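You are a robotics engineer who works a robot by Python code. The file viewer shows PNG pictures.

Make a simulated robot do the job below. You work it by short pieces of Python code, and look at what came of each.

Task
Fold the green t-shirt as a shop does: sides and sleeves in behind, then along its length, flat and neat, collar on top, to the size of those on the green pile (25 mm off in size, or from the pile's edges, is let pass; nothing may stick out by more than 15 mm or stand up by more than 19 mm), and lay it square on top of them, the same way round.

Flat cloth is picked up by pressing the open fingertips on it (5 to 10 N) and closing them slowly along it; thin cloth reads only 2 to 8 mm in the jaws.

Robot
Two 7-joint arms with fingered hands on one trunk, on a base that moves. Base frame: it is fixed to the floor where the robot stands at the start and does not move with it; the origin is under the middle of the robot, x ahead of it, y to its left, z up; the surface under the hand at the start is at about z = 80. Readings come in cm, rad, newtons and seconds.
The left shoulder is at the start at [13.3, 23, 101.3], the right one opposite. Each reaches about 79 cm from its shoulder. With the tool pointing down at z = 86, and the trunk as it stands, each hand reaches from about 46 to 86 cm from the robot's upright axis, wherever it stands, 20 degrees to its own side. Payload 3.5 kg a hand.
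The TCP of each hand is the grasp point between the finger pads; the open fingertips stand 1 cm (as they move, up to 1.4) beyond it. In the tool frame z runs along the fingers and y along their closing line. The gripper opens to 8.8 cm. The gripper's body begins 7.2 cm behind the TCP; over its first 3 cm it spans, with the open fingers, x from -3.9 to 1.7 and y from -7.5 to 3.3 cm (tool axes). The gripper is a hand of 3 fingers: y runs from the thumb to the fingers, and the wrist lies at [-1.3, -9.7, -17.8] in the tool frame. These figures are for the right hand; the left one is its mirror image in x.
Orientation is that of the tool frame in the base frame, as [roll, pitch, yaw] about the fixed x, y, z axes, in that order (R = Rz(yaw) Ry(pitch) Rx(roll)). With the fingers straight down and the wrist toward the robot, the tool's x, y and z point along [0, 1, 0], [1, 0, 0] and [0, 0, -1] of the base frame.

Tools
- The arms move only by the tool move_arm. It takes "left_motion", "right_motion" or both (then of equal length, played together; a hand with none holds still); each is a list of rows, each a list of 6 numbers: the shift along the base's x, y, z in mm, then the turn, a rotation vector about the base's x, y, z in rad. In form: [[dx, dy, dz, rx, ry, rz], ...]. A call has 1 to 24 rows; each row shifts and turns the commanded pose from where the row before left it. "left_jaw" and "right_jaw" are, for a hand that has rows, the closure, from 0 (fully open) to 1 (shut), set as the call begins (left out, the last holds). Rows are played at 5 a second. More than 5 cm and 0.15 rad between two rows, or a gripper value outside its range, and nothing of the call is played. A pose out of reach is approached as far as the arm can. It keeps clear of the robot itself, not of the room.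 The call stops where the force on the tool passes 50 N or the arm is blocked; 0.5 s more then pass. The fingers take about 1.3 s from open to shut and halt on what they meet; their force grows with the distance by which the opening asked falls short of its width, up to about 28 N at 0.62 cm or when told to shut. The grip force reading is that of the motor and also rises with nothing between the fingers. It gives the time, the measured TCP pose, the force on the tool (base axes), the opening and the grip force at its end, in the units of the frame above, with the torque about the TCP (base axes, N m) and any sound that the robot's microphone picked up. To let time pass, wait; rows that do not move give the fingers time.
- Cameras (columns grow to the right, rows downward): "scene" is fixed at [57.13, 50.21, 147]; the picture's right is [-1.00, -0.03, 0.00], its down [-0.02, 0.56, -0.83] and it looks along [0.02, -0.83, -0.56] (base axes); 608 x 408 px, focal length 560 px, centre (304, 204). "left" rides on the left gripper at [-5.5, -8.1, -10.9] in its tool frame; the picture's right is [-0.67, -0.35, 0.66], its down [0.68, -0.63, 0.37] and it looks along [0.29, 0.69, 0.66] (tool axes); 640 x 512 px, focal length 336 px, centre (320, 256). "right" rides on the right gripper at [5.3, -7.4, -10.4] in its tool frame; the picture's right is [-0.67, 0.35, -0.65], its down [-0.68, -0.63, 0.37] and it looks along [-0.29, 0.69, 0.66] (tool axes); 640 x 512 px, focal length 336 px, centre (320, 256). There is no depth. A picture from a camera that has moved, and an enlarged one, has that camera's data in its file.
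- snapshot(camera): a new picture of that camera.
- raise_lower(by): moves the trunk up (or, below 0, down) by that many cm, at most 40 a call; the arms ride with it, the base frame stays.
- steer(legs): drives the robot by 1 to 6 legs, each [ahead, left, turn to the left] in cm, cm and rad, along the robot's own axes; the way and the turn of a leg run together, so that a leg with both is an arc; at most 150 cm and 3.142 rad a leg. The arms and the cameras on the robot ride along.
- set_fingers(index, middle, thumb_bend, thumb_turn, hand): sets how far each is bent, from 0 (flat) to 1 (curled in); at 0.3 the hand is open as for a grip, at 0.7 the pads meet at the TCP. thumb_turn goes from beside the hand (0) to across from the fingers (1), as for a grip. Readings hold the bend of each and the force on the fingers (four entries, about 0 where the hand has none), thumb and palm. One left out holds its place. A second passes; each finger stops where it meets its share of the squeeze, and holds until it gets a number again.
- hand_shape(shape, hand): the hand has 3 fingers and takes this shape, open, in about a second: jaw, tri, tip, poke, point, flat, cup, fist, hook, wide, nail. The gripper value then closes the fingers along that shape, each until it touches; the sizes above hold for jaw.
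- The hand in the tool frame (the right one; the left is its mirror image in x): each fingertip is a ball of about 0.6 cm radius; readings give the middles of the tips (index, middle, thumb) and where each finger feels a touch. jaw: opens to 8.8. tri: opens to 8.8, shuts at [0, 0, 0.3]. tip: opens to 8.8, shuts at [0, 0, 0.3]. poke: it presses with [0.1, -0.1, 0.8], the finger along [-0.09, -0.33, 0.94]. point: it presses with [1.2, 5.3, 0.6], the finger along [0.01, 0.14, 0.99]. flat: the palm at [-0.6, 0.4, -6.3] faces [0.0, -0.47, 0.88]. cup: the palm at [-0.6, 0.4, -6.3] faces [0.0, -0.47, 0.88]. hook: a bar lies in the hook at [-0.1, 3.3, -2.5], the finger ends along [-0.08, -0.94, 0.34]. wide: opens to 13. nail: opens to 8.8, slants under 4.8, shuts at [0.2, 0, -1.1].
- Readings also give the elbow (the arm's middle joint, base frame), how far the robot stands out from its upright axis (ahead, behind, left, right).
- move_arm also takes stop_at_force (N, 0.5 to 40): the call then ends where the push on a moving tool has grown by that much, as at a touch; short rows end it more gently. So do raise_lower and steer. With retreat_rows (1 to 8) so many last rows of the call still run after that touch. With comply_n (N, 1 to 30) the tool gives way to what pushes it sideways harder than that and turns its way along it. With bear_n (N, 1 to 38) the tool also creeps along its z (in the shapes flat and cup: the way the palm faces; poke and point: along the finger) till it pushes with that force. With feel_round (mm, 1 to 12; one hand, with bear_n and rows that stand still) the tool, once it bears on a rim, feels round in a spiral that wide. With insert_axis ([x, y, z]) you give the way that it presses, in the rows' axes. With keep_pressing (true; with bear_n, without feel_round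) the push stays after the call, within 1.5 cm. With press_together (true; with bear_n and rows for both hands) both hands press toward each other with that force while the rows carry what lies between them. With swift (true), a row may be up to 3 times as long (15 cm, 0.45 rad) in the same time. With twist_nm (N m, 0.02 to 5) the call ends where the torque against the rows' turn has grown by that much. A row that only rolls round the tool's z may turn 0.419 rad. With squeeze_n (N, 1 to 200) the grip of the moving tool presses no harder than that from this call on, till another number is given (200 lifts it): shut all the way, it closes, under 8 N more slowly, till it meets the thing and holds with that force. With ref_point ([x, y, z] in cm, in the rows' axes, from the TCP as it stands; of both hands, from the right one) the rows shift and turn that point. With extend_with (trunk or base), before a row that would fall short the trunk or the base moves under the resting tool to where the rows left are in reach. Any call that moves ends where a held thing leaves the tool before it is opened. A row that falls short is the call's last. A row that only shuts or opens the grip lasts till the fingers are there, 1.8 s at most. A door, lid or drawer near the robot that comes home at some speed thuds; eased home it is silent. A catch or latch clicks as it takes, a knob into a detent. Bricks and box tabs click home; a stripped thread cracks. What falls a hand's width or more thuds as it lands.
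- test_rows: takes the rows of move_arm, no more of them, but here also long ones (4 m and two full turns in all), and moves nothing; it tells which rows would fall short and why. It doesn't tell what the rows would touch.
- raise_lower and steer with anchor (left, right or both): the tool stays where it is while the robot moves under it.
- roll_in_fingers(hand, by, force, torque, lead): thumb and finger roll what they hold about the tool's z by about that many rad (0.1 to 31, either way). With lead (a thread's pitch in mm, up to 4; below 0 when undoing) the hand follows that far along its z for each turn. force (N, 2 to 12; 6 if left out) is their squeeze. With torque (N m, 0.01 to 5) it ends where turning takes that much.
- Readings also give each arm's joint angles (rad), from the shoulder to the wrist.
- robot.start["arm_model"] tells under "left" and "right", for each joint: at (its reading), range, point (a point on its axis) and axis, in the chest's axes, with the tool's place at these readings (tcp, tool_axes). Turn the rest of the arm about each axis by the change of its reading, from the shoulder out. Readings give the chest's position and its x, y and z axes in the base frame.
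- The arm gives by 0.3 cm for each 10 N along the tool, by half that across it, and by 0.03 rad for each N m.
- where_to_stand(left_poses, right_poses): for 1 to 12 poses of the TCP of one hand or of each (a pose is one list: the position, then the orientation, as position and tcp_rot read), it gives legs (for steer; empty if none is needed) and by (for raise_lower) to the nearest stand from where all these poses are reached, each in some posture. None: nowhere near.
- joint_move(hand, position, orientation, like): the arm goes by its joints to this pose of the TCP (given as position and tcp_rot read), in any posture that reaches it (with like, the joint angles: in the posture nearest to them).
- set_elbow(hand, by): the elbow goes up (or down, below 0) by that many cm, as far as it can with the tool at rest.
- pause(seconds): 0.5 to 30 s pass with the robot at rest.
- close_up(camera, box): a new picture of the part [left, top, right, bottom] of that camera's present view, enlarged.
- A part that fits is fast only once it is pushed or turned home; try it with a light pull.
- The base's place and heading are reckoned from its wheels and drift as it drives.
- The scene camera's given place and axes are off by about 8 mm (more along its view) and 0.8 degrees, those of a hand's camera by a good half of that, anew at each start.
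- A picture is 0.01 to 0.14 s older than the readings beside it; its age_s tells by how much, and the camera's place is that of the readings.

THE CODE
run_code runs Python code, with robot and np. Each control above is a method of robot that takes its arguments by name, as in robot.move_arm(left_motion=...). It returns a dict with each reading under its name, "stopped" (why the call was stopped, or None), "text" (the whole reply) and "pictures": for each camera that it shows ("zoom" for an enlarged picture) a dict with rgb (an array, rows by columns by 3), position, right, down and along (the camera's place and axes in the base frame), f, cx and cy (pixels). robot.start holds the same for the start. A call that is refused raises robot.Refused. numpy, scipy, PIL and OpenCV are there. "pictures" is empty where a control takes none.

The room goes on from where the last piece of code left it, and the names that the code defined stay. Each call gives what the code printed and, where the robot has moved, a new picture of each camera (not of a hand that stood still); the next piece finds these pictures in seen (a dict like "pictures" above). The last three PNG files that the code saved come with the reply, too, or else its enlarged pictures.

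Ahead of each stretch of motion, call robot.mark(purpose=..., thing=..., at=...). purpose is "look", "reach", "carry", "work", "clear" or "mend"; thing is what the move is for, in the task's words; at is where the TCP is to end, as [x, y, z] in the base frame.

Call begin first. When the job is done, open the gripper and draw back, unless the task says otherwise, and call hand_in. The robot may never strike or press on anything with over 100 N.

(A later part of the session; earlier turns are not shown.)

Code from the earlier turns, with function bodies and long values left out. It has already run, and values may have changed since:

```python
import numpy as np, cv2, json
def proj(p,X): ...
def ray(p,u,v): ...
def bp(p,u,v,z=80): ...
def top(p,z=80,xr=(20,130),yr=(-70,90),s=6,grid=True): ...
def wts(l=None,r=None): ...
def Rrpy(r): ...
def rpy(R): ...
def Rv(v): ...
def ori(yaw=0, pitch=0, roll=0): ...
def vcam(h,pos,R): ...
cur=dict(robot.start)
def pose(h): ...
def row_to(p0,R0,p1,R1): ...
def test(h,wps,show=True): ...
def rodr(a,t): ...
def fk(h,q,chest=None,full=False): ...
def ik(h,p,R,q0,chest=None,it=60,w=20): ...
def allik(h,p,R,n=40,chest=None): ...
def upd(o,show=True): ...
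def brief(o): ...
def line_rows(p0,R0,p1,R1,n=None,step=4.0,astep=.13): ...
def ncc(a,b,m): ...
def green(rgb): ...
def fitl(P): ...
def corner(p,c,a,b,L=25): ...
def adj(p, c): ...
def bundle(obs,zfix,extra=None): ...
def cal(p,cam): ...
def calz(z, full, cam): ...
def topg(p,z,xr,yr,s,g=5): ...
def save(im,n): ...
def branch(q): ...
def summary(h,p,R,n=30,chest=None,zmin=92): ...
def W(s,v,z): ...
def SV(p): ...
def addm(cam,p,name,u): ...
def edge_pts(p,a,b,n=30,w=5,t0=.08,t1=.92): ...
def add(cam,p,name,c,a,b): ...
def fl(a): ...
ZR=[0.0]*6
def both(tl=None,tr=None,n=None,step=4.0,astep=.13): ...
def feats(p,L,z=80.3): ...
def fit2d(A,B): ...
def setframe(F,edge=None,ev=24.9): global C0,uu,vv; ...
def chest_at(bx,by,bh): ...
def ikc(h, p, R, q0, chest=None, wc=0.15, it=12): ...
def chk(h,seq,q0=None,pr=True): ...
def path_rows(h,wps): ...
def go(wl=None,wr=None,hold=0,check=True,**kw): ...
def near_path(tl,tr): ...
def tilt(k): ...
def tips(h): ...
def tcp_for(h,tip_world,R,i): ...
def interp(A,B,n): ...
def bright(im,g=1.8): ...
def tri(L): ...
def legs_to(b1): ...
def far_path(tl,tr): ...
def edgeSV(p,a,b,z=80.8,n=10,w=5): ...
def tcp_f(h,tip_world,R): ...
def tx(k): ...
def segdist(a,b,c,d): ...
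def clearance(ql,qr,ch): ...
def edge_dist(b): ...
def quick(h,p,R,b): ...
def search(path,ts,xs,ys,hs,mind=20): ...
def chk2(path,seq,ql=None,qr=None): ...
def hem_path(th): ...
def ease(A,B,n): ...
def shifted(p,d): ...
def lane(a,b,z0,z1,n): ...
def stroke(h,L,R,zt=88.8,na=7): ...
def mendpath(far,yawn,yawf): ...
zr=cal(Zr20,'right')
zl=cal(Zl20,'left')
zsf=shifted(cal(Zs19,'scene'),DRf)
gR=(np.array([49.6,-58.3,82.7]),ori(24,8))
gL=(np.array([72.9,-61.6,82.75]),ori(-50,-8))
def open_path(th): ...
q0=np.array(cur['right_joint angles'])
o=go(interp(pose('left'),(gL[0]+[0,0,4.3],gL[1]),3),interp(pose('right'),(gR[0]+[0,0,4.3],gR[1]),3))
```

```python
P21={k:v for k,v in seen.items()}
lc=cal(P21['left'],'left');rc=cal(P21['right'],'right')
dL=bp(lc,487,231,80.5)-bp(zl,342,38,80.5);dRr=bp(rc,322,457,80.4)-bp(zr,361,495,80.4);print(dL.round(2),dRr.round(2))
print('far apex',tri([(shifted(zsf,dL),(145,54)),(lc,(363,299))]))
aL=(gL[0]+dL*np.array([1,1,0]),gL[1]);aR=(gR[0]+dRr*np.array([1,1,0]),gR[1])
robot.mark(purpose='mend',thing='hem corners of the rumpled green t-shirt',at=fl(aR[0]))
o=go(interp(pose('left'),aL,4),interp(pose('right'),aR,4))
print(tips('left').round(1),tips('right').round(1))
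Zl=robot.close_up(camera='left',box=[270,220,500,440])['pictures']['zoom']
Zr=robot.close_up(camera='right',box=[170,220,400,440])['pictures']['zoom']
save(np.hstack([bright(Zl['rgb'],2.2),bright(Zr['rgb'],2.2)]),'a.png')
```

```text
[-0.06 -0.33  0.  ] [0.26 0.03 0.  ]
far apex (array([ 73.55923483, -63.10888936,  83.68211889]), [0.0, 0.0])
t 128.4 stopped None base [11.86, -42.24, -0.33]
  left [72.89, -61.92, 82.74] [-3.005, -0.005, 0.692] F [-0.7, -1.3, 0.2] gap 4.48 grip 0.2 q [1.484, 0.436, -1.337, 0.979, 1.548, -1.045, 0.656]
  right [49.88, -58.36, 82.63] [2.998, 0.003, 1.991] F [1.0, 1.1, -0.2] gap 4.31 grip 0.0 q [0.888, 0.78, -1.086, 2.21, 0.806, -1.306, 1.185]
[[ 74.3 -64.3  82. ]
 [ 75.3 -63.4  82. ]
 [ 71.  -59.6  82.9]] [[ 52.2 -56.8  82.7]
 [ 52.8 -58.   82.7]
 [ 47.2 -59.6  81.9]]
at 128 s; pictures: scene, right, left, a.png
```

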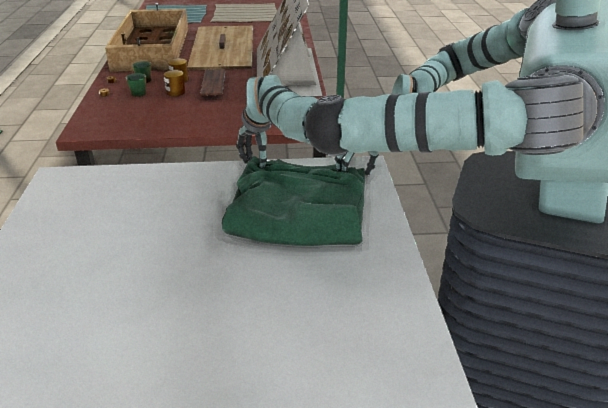

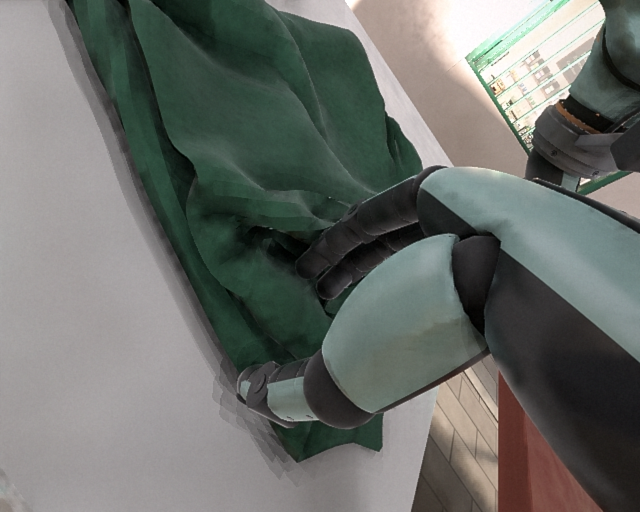

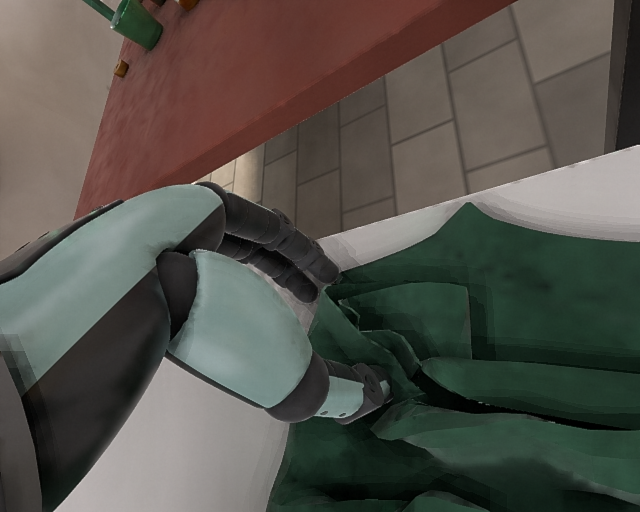

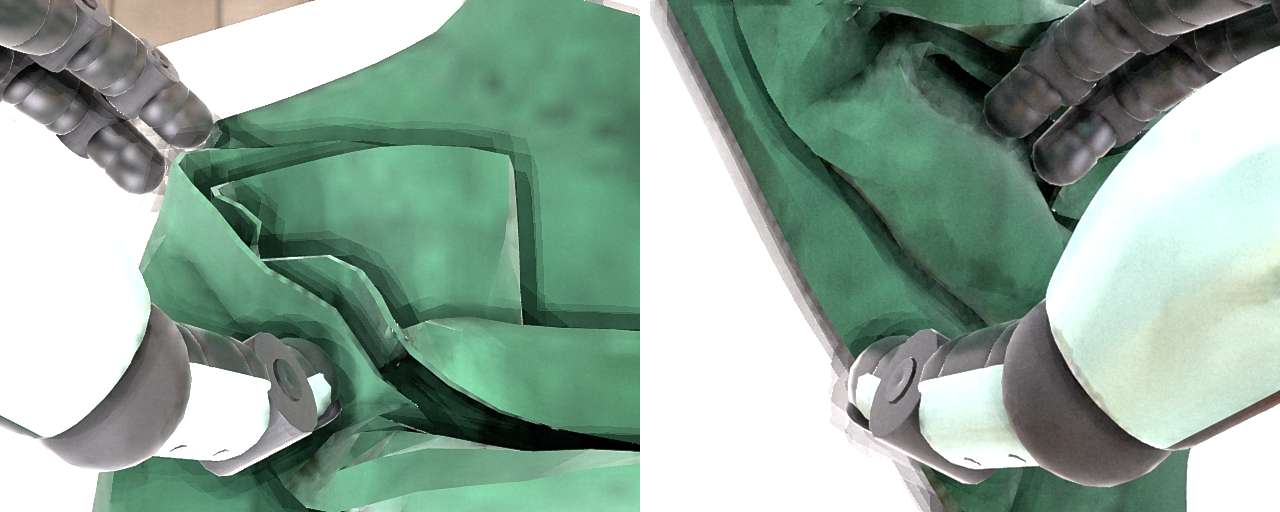

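```python
robot.mark(purpose='mend',thing='pinch the hem corners of the green t-shirt',at=fl(pose('right')[0]+[1,0,3]))
yl=pose('left')[1][:,1].copy();yl[2]=0;yl/=np.linalg.norm(yl);yr=pose('right')[1][:,1].copy();yr[2]=0;yr/=np.linalg.norm(yr)
rl=[fl(np.r_[-yl*.9+[0,0,-.3],0,0,0])]*10+[ZR]*2;rr=[fl(np.r_[yr*1.1+[0,0,.6 if k<3 else -.35],0,0,0]) for k in range(10)]+[ZR]*2
o=upd(robot.move_arm(left_motion=rl,right_motion=rr,left_jaw=1,right_jaw=1,squeeze_n=7.5))
rows=[ZR]+[[0,1,11,0,0,0]]*3
o=upd(robot.move_arm(left_motion=rows,right_motion=rows,left_jaw=1,right_jaw=1,squeeze_n=16))
print(cur['left_fingertips'],cur['right_fingertips'])
Zl=robot.close_up(camera='left',box=[270,220,540,460])['pictures']['zoom']
Zr=robot.close_up(camera='right',box=[130,220,400,480])['pictures']['zoom']
save(np.hstack([bright(Zl['rgb'],2.2),bright(Zr['rgb'],2.2)]),'a.png')
Zs=robot.close_up(camera='scene',box=[210,130,390,250])['pictures']['zoom']
save(cv2.resize(bright(Zs['rgb'],2.2),None,fx=2,fy=2,interpolation=cv2.INTER_CUBIC),'b.png')
```

```text
t 131.0 stopped None base [11.86, -42.24, -0.33]
  left [72.36, -61.24, 82.44] [-3.005, -0.005, 0.694] F [-0.9, -1.5, 0.4] gap 0.0 grip 7.3 q [1.473, 0.469, -1.346, 1.042, 1.525, -1.044, 0.696]
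  right [50.81, -57.98, 82.64] [2.998, 0.003, 1.989] F [1.2, 1.1, 0.4] gap 0.0 grip 7.8 q [0.906, 0.756, -1.086, 2.175, 0.815, -1.302, 1.176]
t 132.3 stopped None base [11.86, -42.24, -0.331]
  left [72.33, -60.88, 85.75] [-3.005, -0.005, 0.692] F [-1.1, -1.5, -0.5] gap 0.0 grip 16.4 q [1.513, 0.522, -1.325, 1.117, 1.566, -1.112, 0.737]
  right [50.89, -57.67, 85.95] [2.998, 0.003, 1.989] F [1.0, 0.4, -1.0] gap 0.0 grip 15.9 q [0.972, 0.766, -1.051, 2.227, 0.923, -1.391, 1.225]
[[-0.64, 0.23, 0.36], [0.76, 0.27, 0.43], [-0.03, -1.02, 0.33]] [[0.55, 0.4, 0.43], [-1.17, 0.53, 0.4], [-0.13, -0.77, 0.43]]
at 132 s; pictures: scene, right, left, a.png, b.png
```

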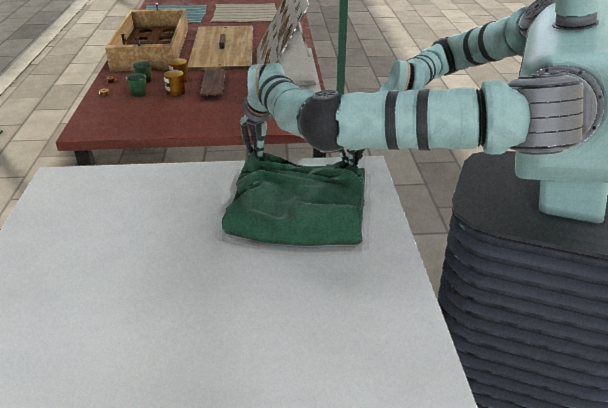

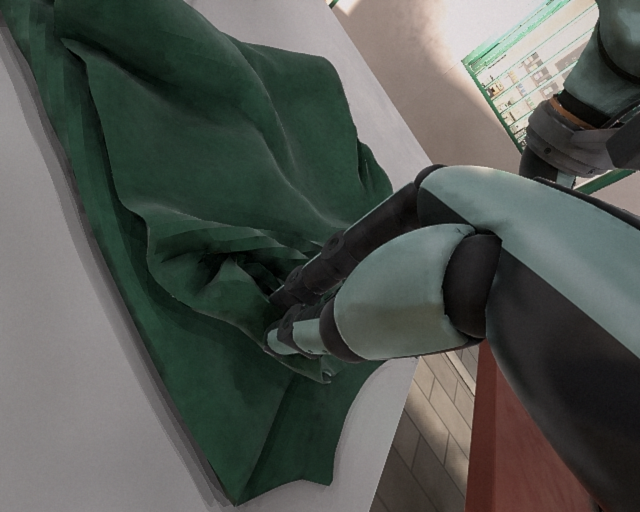

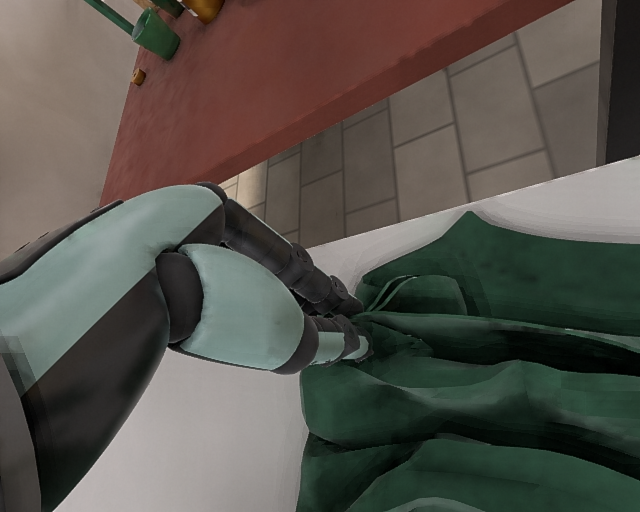

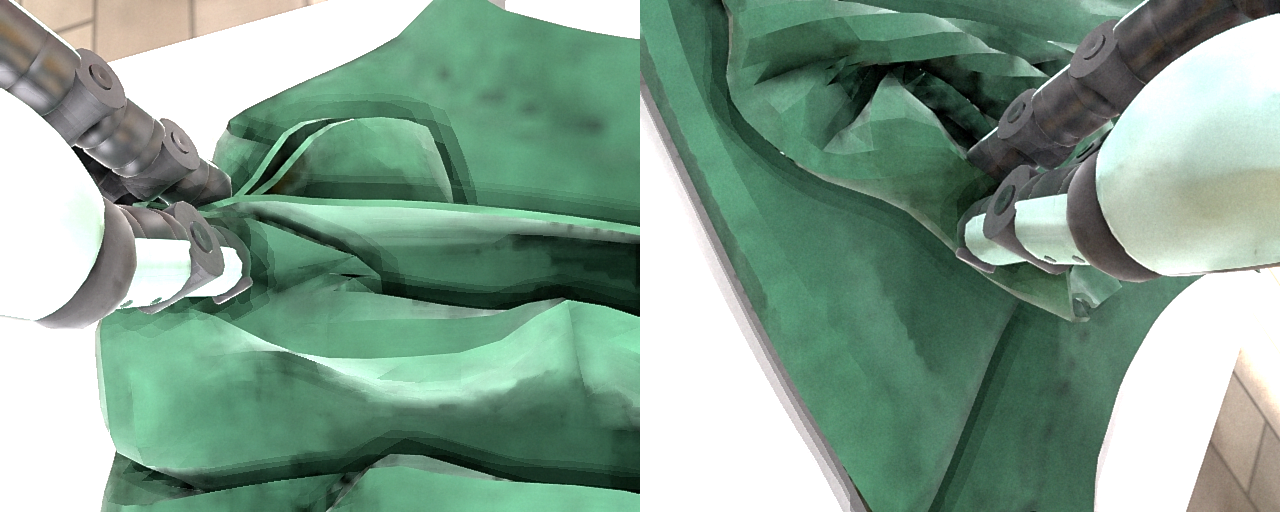

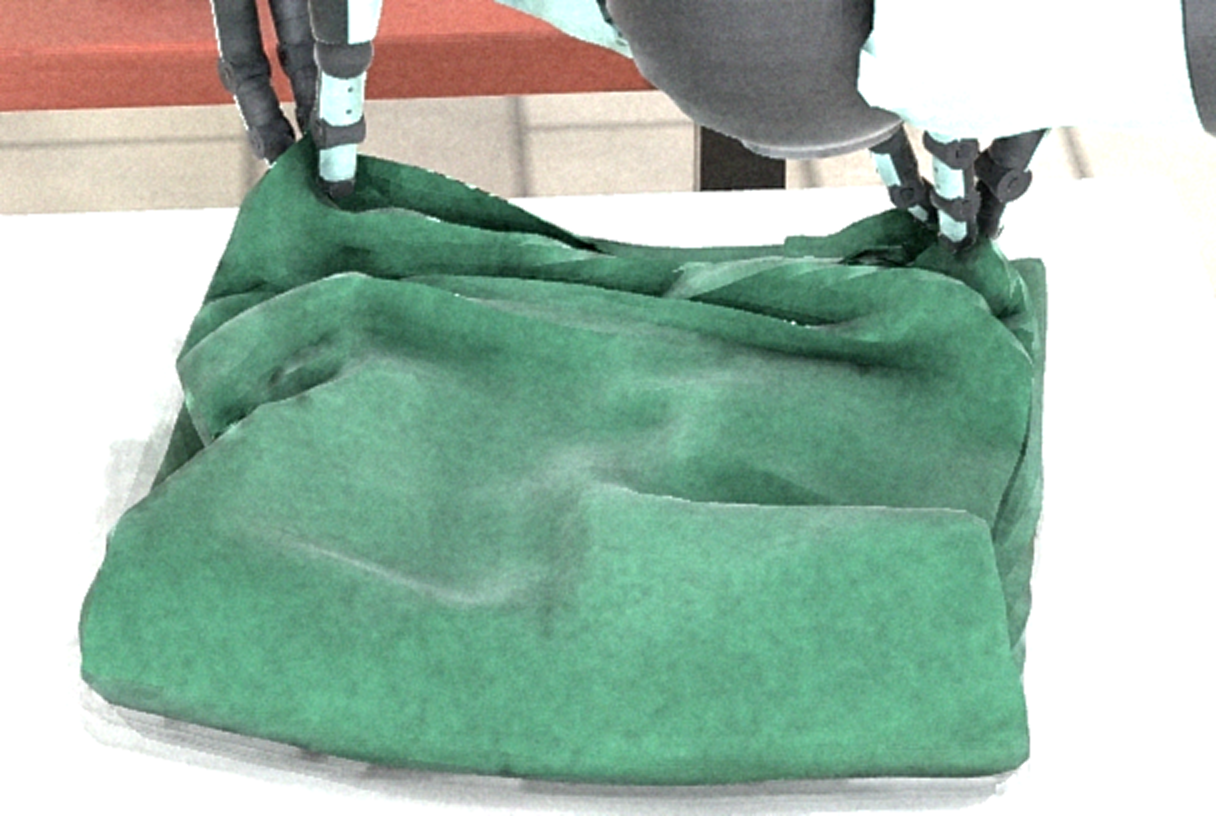

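```python
pl0,pr0=pose('left')[0],pose('right')[0]
def open_path(th,w=26):
    a=np.radians(th);c=np.cos(a)
    z=82.6+29*(0.6*np.sin(a)+0.4*(1-np.sqrt(c*c+.01)+.005))
    k=np.clip((th-8)/62,0,1);kk=np.clip((th-40)/130,0,1)
    yR=-30.5-27.5*c;yL=-31.5-29.8*c;xc=61.6+1.2*k-4*np.clip((th-90)/90,0,1);hw=10.75+(w/2-10.75)*k
    T=tx(-20*kk)
    return dict(right=(np.array([xc-hw,yR,z]),T@ori(24+69*k,8*(1-k))),left=(np.array([xc+hw,yL,z]),T@ori(-50-37*k,-8*(1-k))))
ths=[14,20,26,32,38,44,50,56,62,68,74,80,86]
robot.mark(purpose='mend',thing='open the length fold of the green t-shirt',at=fl(open_path(86)['right'][0]))
o=go([open_path(t)['left'] for t in ths],[open_path(t)['right'] for t in ths])
Zs=robot.close_up(camera='scene',box=[190,100,420,270])['pictures']['zoom']
save(cv2.resize(bright(Zs['rgb'],2.0),None,fx=2,fy=2,interpolation=cv2.INTER_CUBIC),'b.png')
```

```text
t 136.4 stopped None base [11.86, -42.24, -0.33]
  left [75.77, -33.65, 110.2] [3.018, -0.002, 0.056] F [-0.9, -3.3, -1.9] gap 0.0 grip 16.2 q [1.435, 1.271, -0.822, 1.265, 2.608, -1.655, -0.316]
  right [49.83, -32.41, 110.19] [-3.019, 0.002, -3.091] F [2.4, 1.0, -2.5] gap 0.0 grip 15.9 q [1.997, 0.14, -1.012, 1.321, 2.335, -1.583, 0.157]
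at 137 s; pictures: scene, right, left, b.png
```

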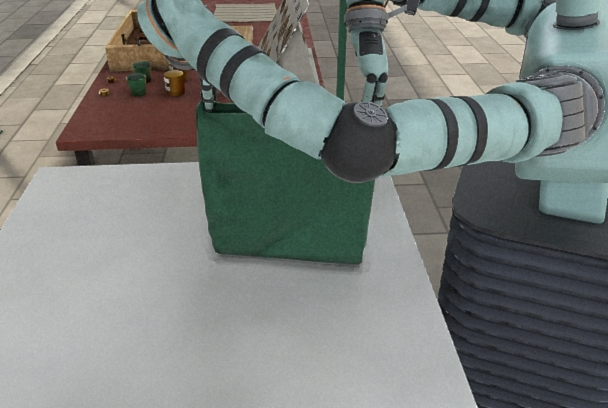

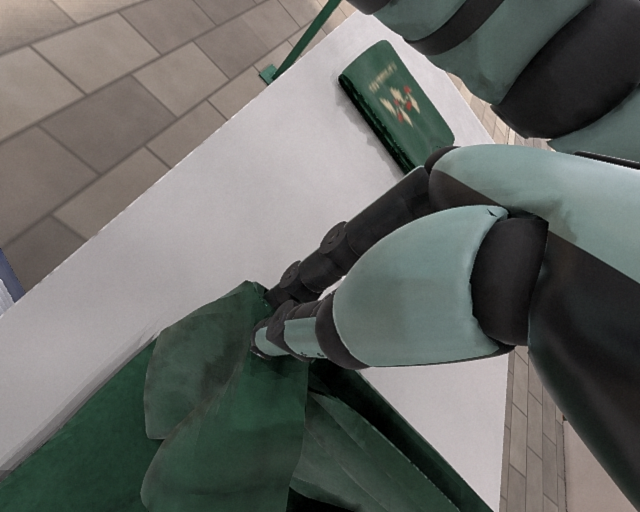

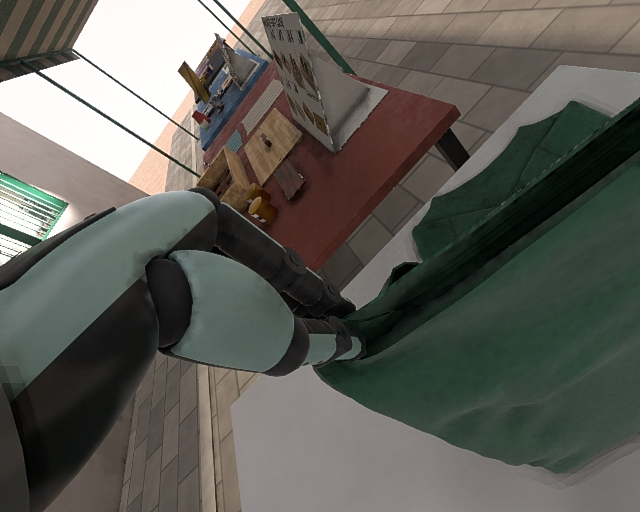

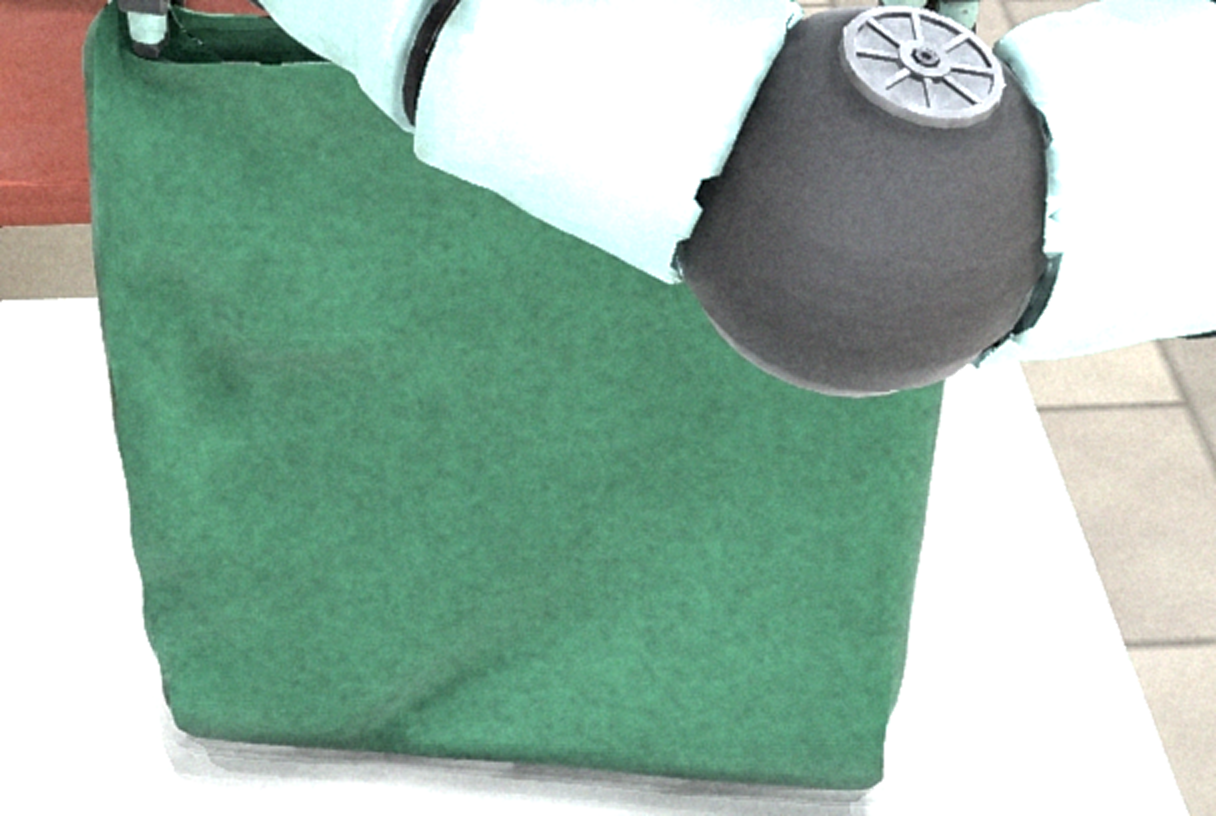

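```python
P22={k:v for k,v in seen.items()};Zs22=Zs
lc=cal(P22['left'],'left');rc=cal(P22['right'],'right');zc=shifted(cal(Zs,'scene'),[.3,-1.3,0])
print('shoulder N',bp(lc,573,101,81).round(1),'collar N',bp(lc,520,126,80.4).round(1),'collar F',bp(lc,432,198,80.4).round(1),'shoulder F',bp(lc,412,232,80.8).round(1))
print('bottom',[bp(zc,u/2,v/2,80.5).round(1).tolist() for u,v in((185,735),(530,762),(878,785))])
def bpy(p,u,v,y):
    d=ray(p,u,v);o=p['position'];return o+d*(y-o[1])/d[1]
print('far edge',[bpy(zc,u/2,v/2,-32).round(1).tolist() for u,v in((85,60),(95,270),(118,430),(145,610),(170,715))])
print('near edge',[bpy(zc,u/2,v/2,-31).round(1).tolist() for u,v in((942,390),(920,570),(900,700),(883,770))])
Zr=robot.close_up(camera='right',box=[0,260,500,512])['pictures']['zoom']
Zl=robot.close_up(camera='left',box=[340,60,640,400])['pictures']['zoom']
save(cv2.resize(bright(Zr['rgb'],2.5),None,fx=2,fy=2,interpolation=cv2.INTER_CUBIC),'a.png')
save(cv2.resize(bright(Zl['rgb'],2.3),None,fx=2,fy=2,interpolation=cv2.INTER_CUBIC),'b.png')
```

```text
shoulder N [ 47.9 -62.3  81. ] collar N [ 53.2 -66.1  80.4] collar F [ 68.6 -67.2  80.4] shoulder F [ 74.4 -64.   80.8]
bottom [[76.7, -31.5, 80.5], [63.2, -30.3, 80.5], [49.9, -29.3, 80.5]]
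far edge [[77.5, -32.0, 108.9], [78.1, -32.0, 100.9], [78.0, -32.0, 94.3], [77.8, -32.0, 86.1], [77.3, -32.0, 81.0]]
near edge [[48.5, -31.0, 97.2], [48.7, -31.0, 89.4], [49.1, -31.0, 83.3], [49.6, -31.0, 79.8]]
at 137 s; pictures: a.png, b.png
```

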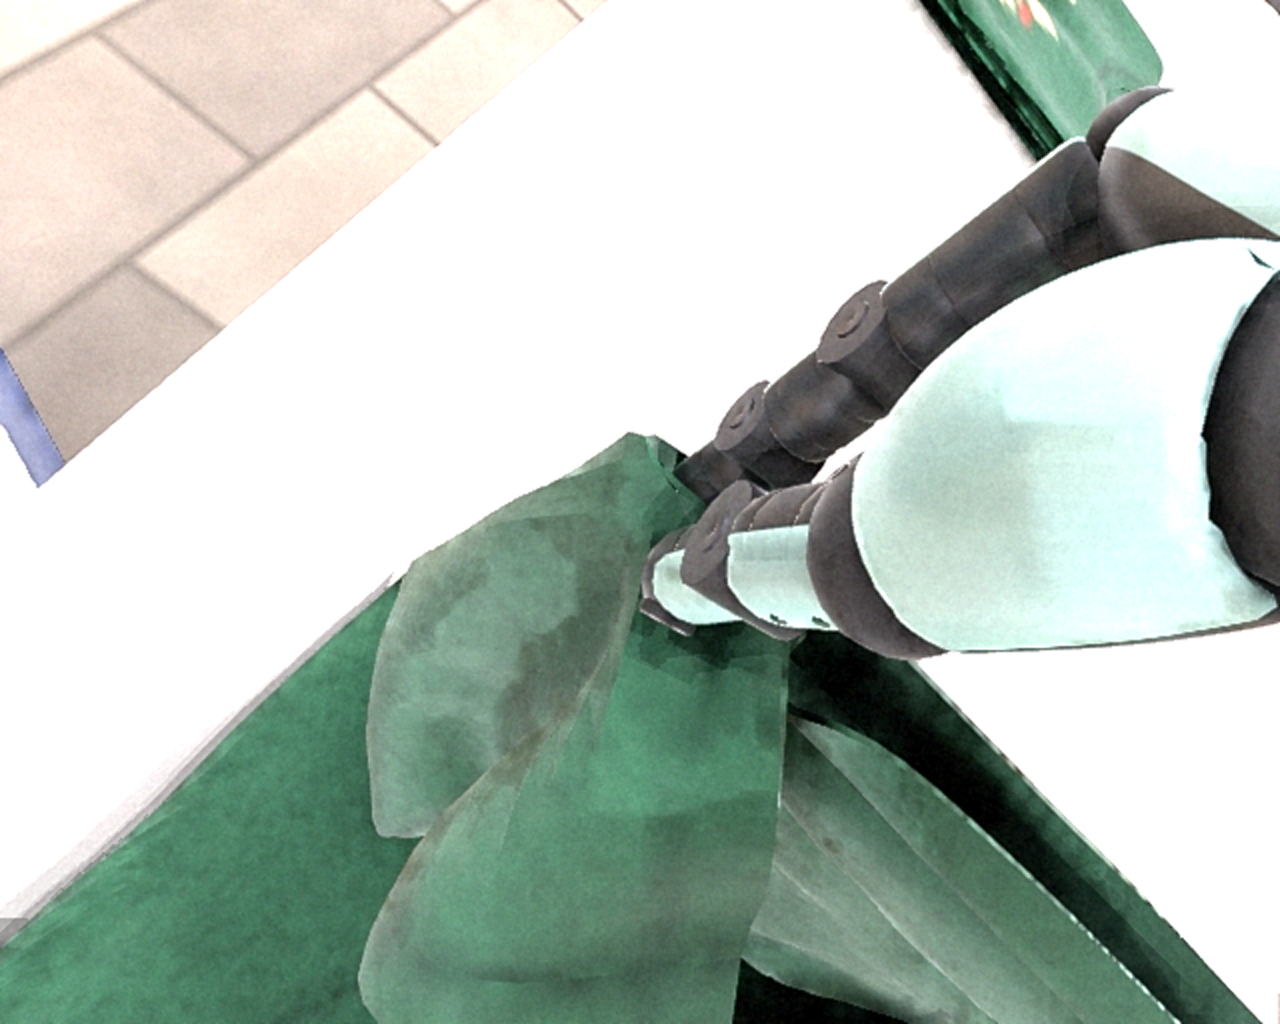

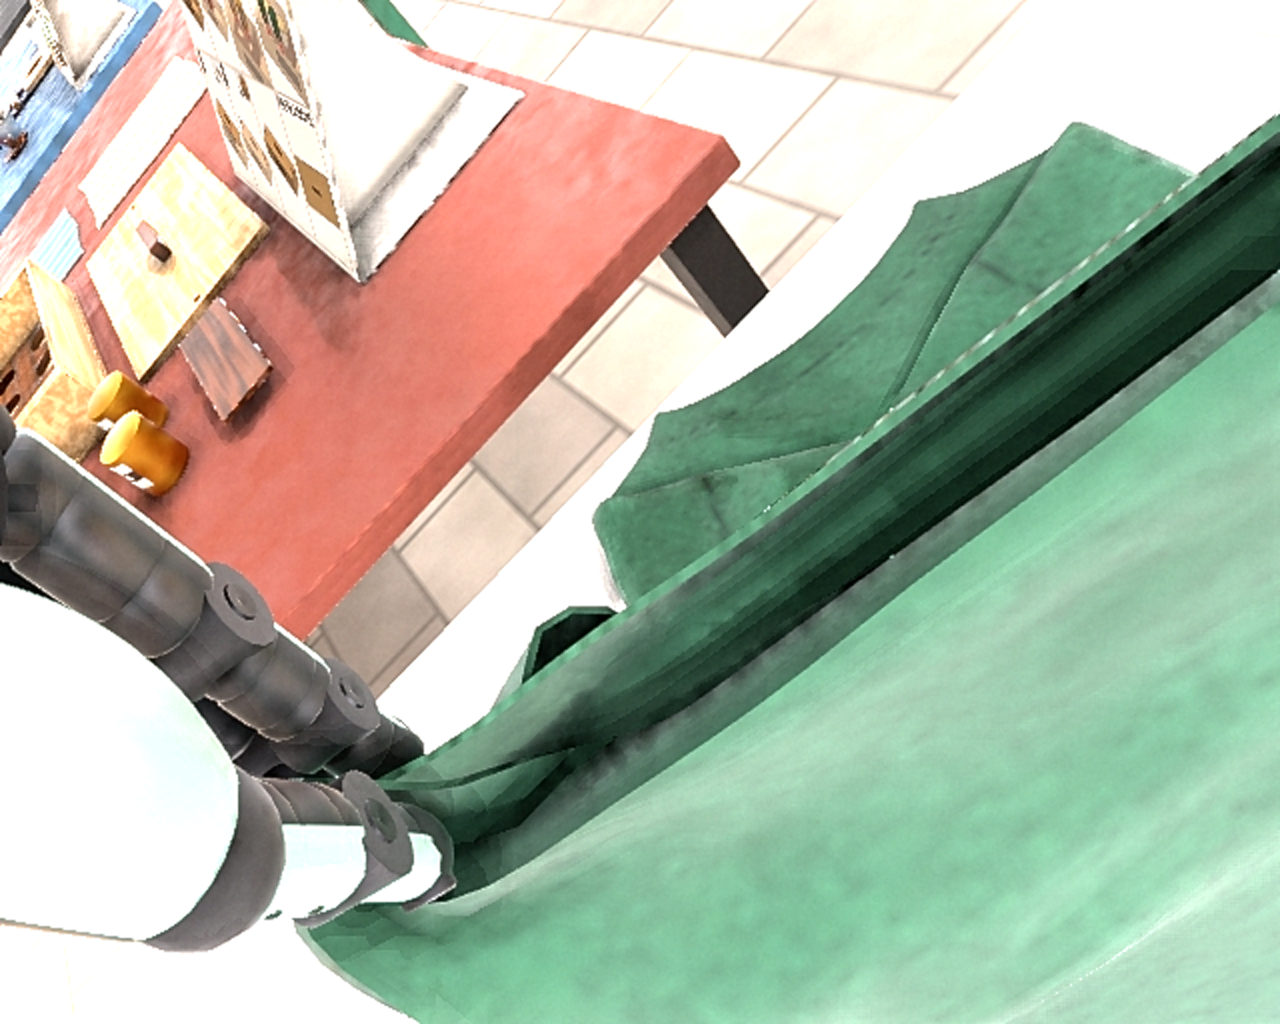

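```python
ax=np.array([.066,.998,0]);vx=np.array([.998,-.066,0])
def lay_path(th):
    a=np.radians(th);c=np.cos(a)
    z=82.2+29.4*(0.6*np.sin(a)+0.4*(1-np.sqrt(c*c+.01)+.005))+.5*np.clip((th-150)/30,0,1)
    k=np.clip((th-86)/40,0,1);kk=np.clip((th-40)/130,0,1)
    cen=np.array([62.95,-30.9,z])-ax*30.0*c
    T=Rv(vx*np.radians(-22*kk));yw=3-7*k
    return dict(right=(cen-vx*13-ax*.25*(1-k),T@ori(90+yw)),left=(cen+vx*13+ax*.25*(1-k),T@ori(-90+yw)))
print(lay_path(86)['left'][0],lay_path(86)['right'][0])
bD=(13.5,-15,-.25);print(edge_dist(bD))
_=chk2(lay_path,[(86,cur['robot x, y, heading']),(86,(12.7,-28,-.3)),(86,bD),(120,bD),(150,bD),(180,bD)])
```

```text
[ 75.80238218 -33.59700882 110.18197931] [ 49.82138218 -32.38000882 110.18197931]
23.092
86 [ 11.86 -42.24  -0.33] L err 0.0 m 0.38 [ 1.3  1.1 -0.5  1.2  2.5 -1.9 -0.2] ez 113 | R err 0.0 m 0.50 [ 2.   0.1 -1.   1.3  2.3 -1.7  0.2] ez 120 | clear 23
86 [ 12.7 -28.   -0.3] L err 0.0 m 0.66 [ 1.5  0.8 -0.5  1.1  2.2 -1.8 -0. ] ez 113 | R err 0.0 m 0.42 [ 1.7  0.5 -0.9  1.7  2.4 -1.8  0.2] ez 118 | clear 26
86 [ 13.5  -15.    -0.25] L err 0.0 m 0.55 [ 1.7  0.3 -0.5  0.6  2.  -1.7 -0.2] ez 117 | R err 0.0 m 0.22 [ 1.6  0.9 -0.8  1.9  2.6 -1.9  0.1] ez 116 | clear 26
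120 [ 13.5  -15.    -0.25] L err 0.0 m 0.68 [ 1.3  0.7 -0.3  1.1  2.2 -1.8 -0.3] ez 106 | R err 0.0 m 0.67 [ 1.7  0.4 -1.   1.7  2.2 -1.7  0.4] ez 116 | clear 24
150 [ 13.5  -15.    -0.25] L err 0.0 m 0.61 [ 1.   0.7 -0.1  1.   2.3 -1.9 -0.6] ez 100 | R err 0.0 m 0.44 [ 1.7  0.  -1.2  1.4  1.9 -1.5  0.3] ez 111 | clear 18
180 [ 13.5  -15.    -0.25] L err 0.0 m 0.67 [ 0.9  0.6  0.   0.7  2.2 -1.9 -0.9] ez 98 | R err 0.0 m 0.18 [ 1.7 -0.2 -1.4  1.   1.9 -1.3  0.2] ez 108 | clear 14
at 137 s; pictures: none, as the robot has not moved
```

```python
bD=(13,-6,-.2);print(edge_dist(bD))
ql,qr=chk2(lay_path,[(106,cur['robot x, y, heading']),(106,(12.5,-24,-.27)),(106,bD),(130,bD),(155,bD),(180,bD)])
ths=[92,99,106]
robot.mark(purpose='mend',thing='open the length fold of the green t-shirt',at=fl(lay_path(180)['right'][0]))
o=go([lay_path(t)['left'] for t in ths],[lay_path(t)['right'] for t in ths])
o=upd(robot.steer(legs=legs_to(bD),anchor='both'));print([l for l in o['text'].split('\n') if 'cut' in l])
```

```text
22.6625
106 [ 11.86 -42.24  -0.33] L err 0.0 m 0.25 [ 1.1  1.1 -0.1  1.1  2.6 -2.2 -0.2] ez 110 | R err 0.0 m 0.15 [ 2.2 -0.3 -1.1  0.7  2.4 -1.5  0. ] ez 122 | clear 15
106 [ 12.5  -24.    -0.27] L err 0.0 m 0.64 [ 1.3  0.7 -0.3  1.1  2.2 -2.  -0.1] ez 109 | R err 0.0 m 0.53 [ 1.9  0.4 -1.1  1.6  2.3 -1.6  0.3] ez 120 | clear 23
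106 [13.  -6.  -0.2] L err 0.1 m 0.16 [ 1.8  0.2 -0.4  0.2  1.9 -1.6 -0.6] ez 119 | R err 0.0 m 0.34 [ 1.6  1.  -0.9  1.9  2.5 -1.7  0.1] ez 118 | clear 23
130 [13.  -6.  -0.2] L err 2.2 m 0.03 [ 1.7  0.3 -0.2  0.1  2.  -1.8 -0.8] ez 116 | R err 0.0 m 0.64 [ 1.6  0.6 -1.1  1.9  2.2 -1.6  0.3] ez 115 | clear 19
155 [13.  -6.  -0.2] L err 2.2 m 0.03 [ 1.5  0.4 -0.2  0.1  2.1 -1.9 -1.1] ez 110 | R err 0.0 m 0.72 [ 1.6  0.3 -1.3  1.6  1.9 -1.5  0.4] ez 110 | clear 17
180 [13.  -6.  -0.2] L err 0.7 m 0.03 [ 1.3  0.4 -0.1  0.1  2.1 -1.8 -1.3] ez 105 | R err 0.0 m 0.55 [ 1.5  0.1 -1.3  1.4  1.7 -1.5  0.3] ez 105 | clear 16
right hand would fall short: row 2, 3 (row 2: the arm would meet the robot's body; short by 3.4 cm and 0.017 rad; no clear posture reaches the last pose from here; it does with the base 0.0 cm ahead and 10.0 to the left; it does with the tool turned by [0.524, 0.0, 0.0] rad about the base axes; with extend_with the robot looks for a place from which the rows are in reach)
left fingertips at the last pose, as now bent (base frame): [[75.8, -23.7, 107.2], [77.2, -23.7, 107.1], [76.3, -22.4, 106.9]]
right fingertips at the last pose, as now bent (base frame): [[49.8, -21.6, 107.0], [51.6, -21.7, 107.0], [50.2, -22.8, 107.3]]
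Traceback (most recent call last):
  File "code84", line 6, in <module>
    o=go([lay_path(t)['left'] for t in ths],[lay_path(t)['right'] for t in ths])
  File "code28", line 14, in go
    if 'fall short' in t: print(t);raise RuntimeError('reach')
                                   ^^^^^^^^^^^^^^^^^^^^^^^^^^^
RuntimeError: reach
at 137 s; pictures: scene
```

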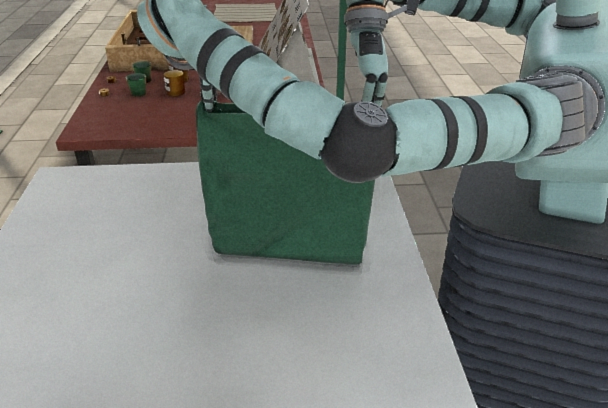

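```python
bD=(14,-16,-.22);print(edge_dist(bD))
robot.mark(purpose='mend',thing='open the length fold of the green t-shirt',at=fl(lay_path(145)['right'][0]))
o=upd(robot.steer(legs=legs_to(bD),anchor='both'));print([l for l in o['text'].split('\n') if 'cut' in l])
def lay2(th):
    P=lay_path(th);kk=np.clip((th-86)/60,0,1);un=Rv(vx*np.radians(9*kk))
    return {h:(P[h][0],un@P[h][1]) for h in P}
ths=[92,98,104,110,116,122,128,134,140,146]
o=go([lay2(t)['left'] for t in ths],[lay2(t)['right'] for t in ths])
```

```text
22.697499999999998
t 143.3 stopped None base [14.12, -15.0, -0.232]
  left [75.68, -33.02, 110.18] [3.021, 0.0, 0.049] F [-0.6, -3.5, -0.8] gap 0.0 grip 16.0 q [1.82, 0.433, -0.96, 0.695, 2.286, -1.487, -0.239]
  right [49.73, -31.7, 110.2] [-3.016, -0.002, -3.093] F [2.3, 1.2, -2.9] gap 0.0 grip 16.1 q [1.632, 1.031, -0.859, 1.955, 2.627, -1.742, 0.065]
[]
t 146.0 stopped None base [14.12, -15.01, -0.232]
  left [77.52, -6.68, 94.03] [2.981, -0.002, -0.071] F [-0.1, -3.5, 0.2] gap 0.0 grip 16.0 q [1.192, 0.948, -0.745, 1.134, 2.438, -1.566, -0.667]
  right [51.55, -5.08, 94.05] [-2.983, -0.003, 3.076] F [2.6, 0.6, -2.0] gap 0.0 grip 16.3 q [1.667, 0.208, -1.218, 1.593, 1.873, -1.354, 0.354]
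at 146 s; pictures: scene, right, left
```

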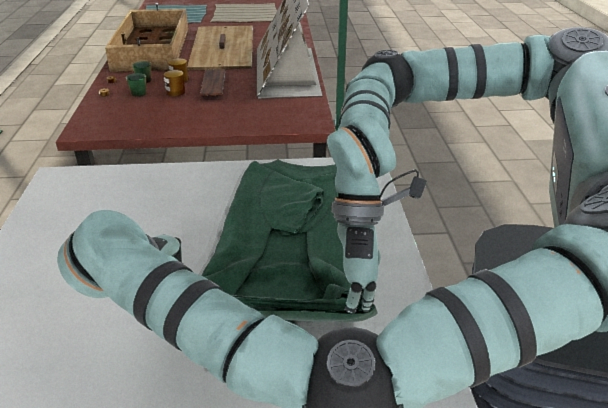

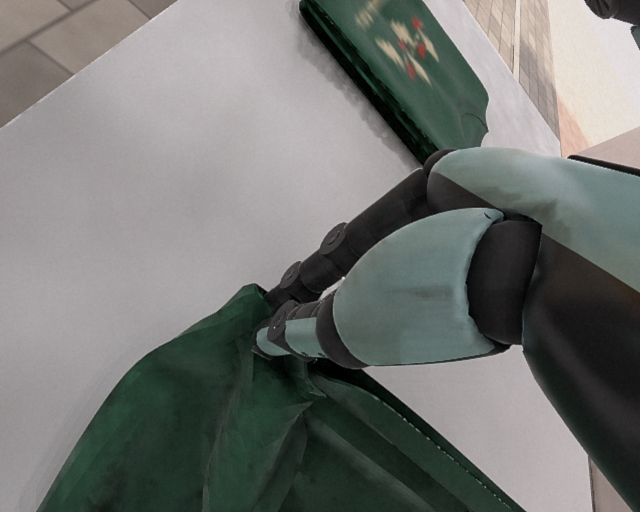

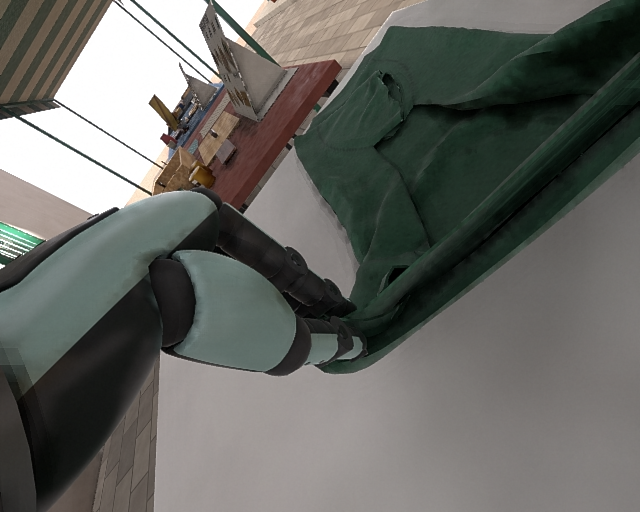

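```python
robot.mark(purpose='mend',thing='draw the green t-shirt back to the middle of the table',at=[46,16,82.7])
o=upd(robot.steer(legs=legs_to((10.4,-4.5,-.09))))
pl,Rl=pose('left');pr,Rr=pose('right')
d=pl-pr;d[2]=0;d/=np.linalg.norm(d);fw=np.array([-d[1],d[0],0]);print(np.degrees(np.arctan2(d[1],d[0])))
fs=[(1.6,2),(3.0,4.2),(4.1,6.5),(4.9,8.7),(5.4,10.3),(5.6,11.3)]
wl=[(pl+fw*a-[0,0,b],Rv(d*np.radians(-1.2*(k+1)))@Rl) for k,(a,b) in enumerate(fs)]
wr=[(pr+fw*a-[0,0,b],Rv(d*np.radians(-1.2*(k+1)))@Rr) for k,(a,b) in enumerate(fs)]
o=go(wl,wr)
```

```text
t 148.1 stopped None base [10.04, -4.35, -0.078]
  left [71.87, 13.32, 94.03] [2.985, 0.0, 0.077] F [-0.4, -3.9, -0.8] gap 0.0 grip 16.0 q [1.194, 0.946, -0.747, 1.133, 2.436, -1.566, -0.665]
  right [46.05, 11.17, 94.01] [-2.983, 0.004, -3.062] F [1.7, 1.5, -1.3] gap 0.0 grip 15.7 q [1.667, 0.206, -1.22, 1.593, 1.864, -1.351, 0.356]
4.759968766630239
t 150.3 stopped None base [10.05, -4.38, -0.078]
  left [71.4, 19.01, 82.76] [2.857, 0.002, 0.073] F [-0.5, -4.2, 0.0] gap 0.0 grip 16.3 q [0.997, 0.84, -0.634, 0.822, 2.519, -1.614, -1.063]
  right [45.56, 16.76, 82.73] [-2.855, 0.008, -3.064] F [1.9, 0.7, -0.9] gap 0.0 grip 16.1 q [1.693, -0.113, -1.494, 1.168, 1.841, -1.155, 0.199]
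at 150 s; pictures: scene, right, left
```

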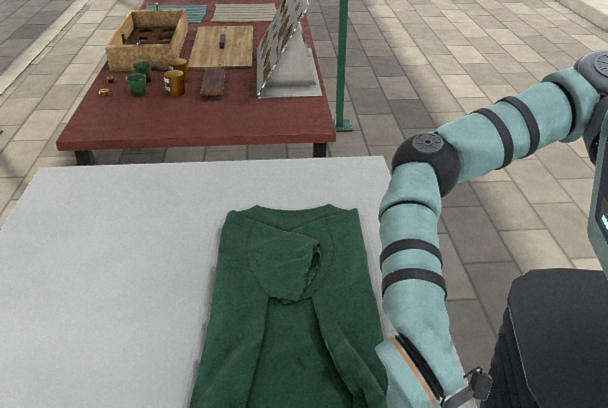

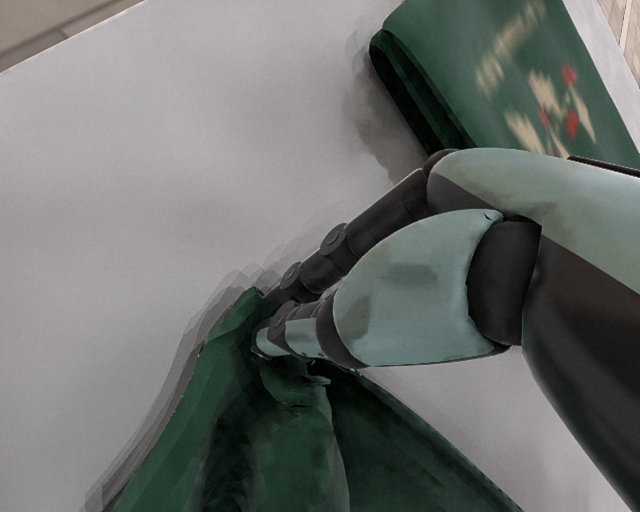

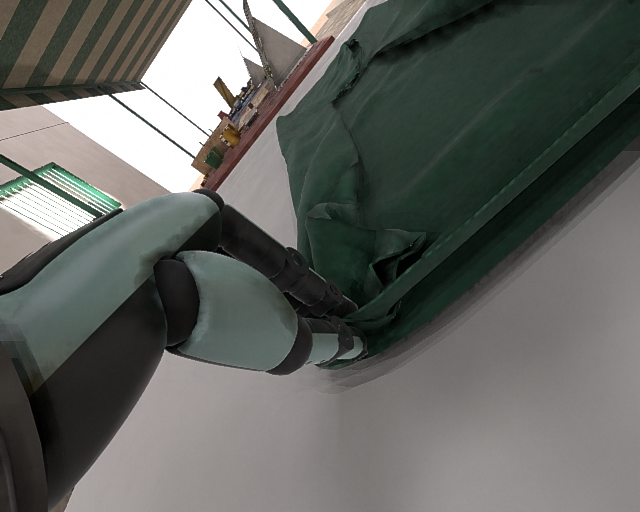

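```python
pl,Rl=pose('left');pr,Rr=pose('right')
wl=[(pl+fw*.5*k+np.array([0,0,.1*k]),Rv(d*np.radians(4*k))@Rl) for k in range(1,5)]
wr=[(pr+fw*.5*k+np.array([0,0,.1*k]),Rv(d*np.radians(4*k))@Rr) for k in range(1,5)]
wl+=[(wl[-1][0]+fw*.6*k+np.array([0,0,.5*k*k]),wl[-1][1]) for k in range(1,4)]
wr+=[(wr[-1][0]+fw*.6*k+np.array([0,0,.5*k*k]),wr[-1][1]) for k in range(1,4)]
wl+=interp(wl[-1],(np.array([68,20,99.]),ori(-50)),5);wr+=interp(wr[-1],(np.array([45,10,99.]),ori(62)),5)
robot.mark(purpose='mend',thing='side flaps of the green t-shirt',at=fl(wr[-1][0]))
o=go(wl,wr,left_jaw=.49,right_jaw=.49)
P23={k:v for k,v in seen.items()}
save(np.hstack([bright(topg(cal(P23[h],h),81,(36,82),(-22,26),13,g=4),1.9) for h in('left','right','scene')]),'a.png')
```

```text
t 153.7 stopped None base [10.05, -4.38, -0.078]
  left [67.92, 19.91, 99.06] [-3.14, -0.007, 0.698] F [0.9, -1.8, 0.5] gap 4.48 grip 0.1 q [1.161, 1.36, -0.815, 1.669, 2.072, -1.244, 0.087]
  right [45.0, 10.05, 98.99] [-3.142, -0.002, 2.651] F [1.1, 1.8, -2.4] gap 4.45 grip 0.1 q [2.058, 0.414, -1.497, 1.927, 1.527, -0.983, 1.274]
at 154 s; pictures: scene, right, left, a.png
```

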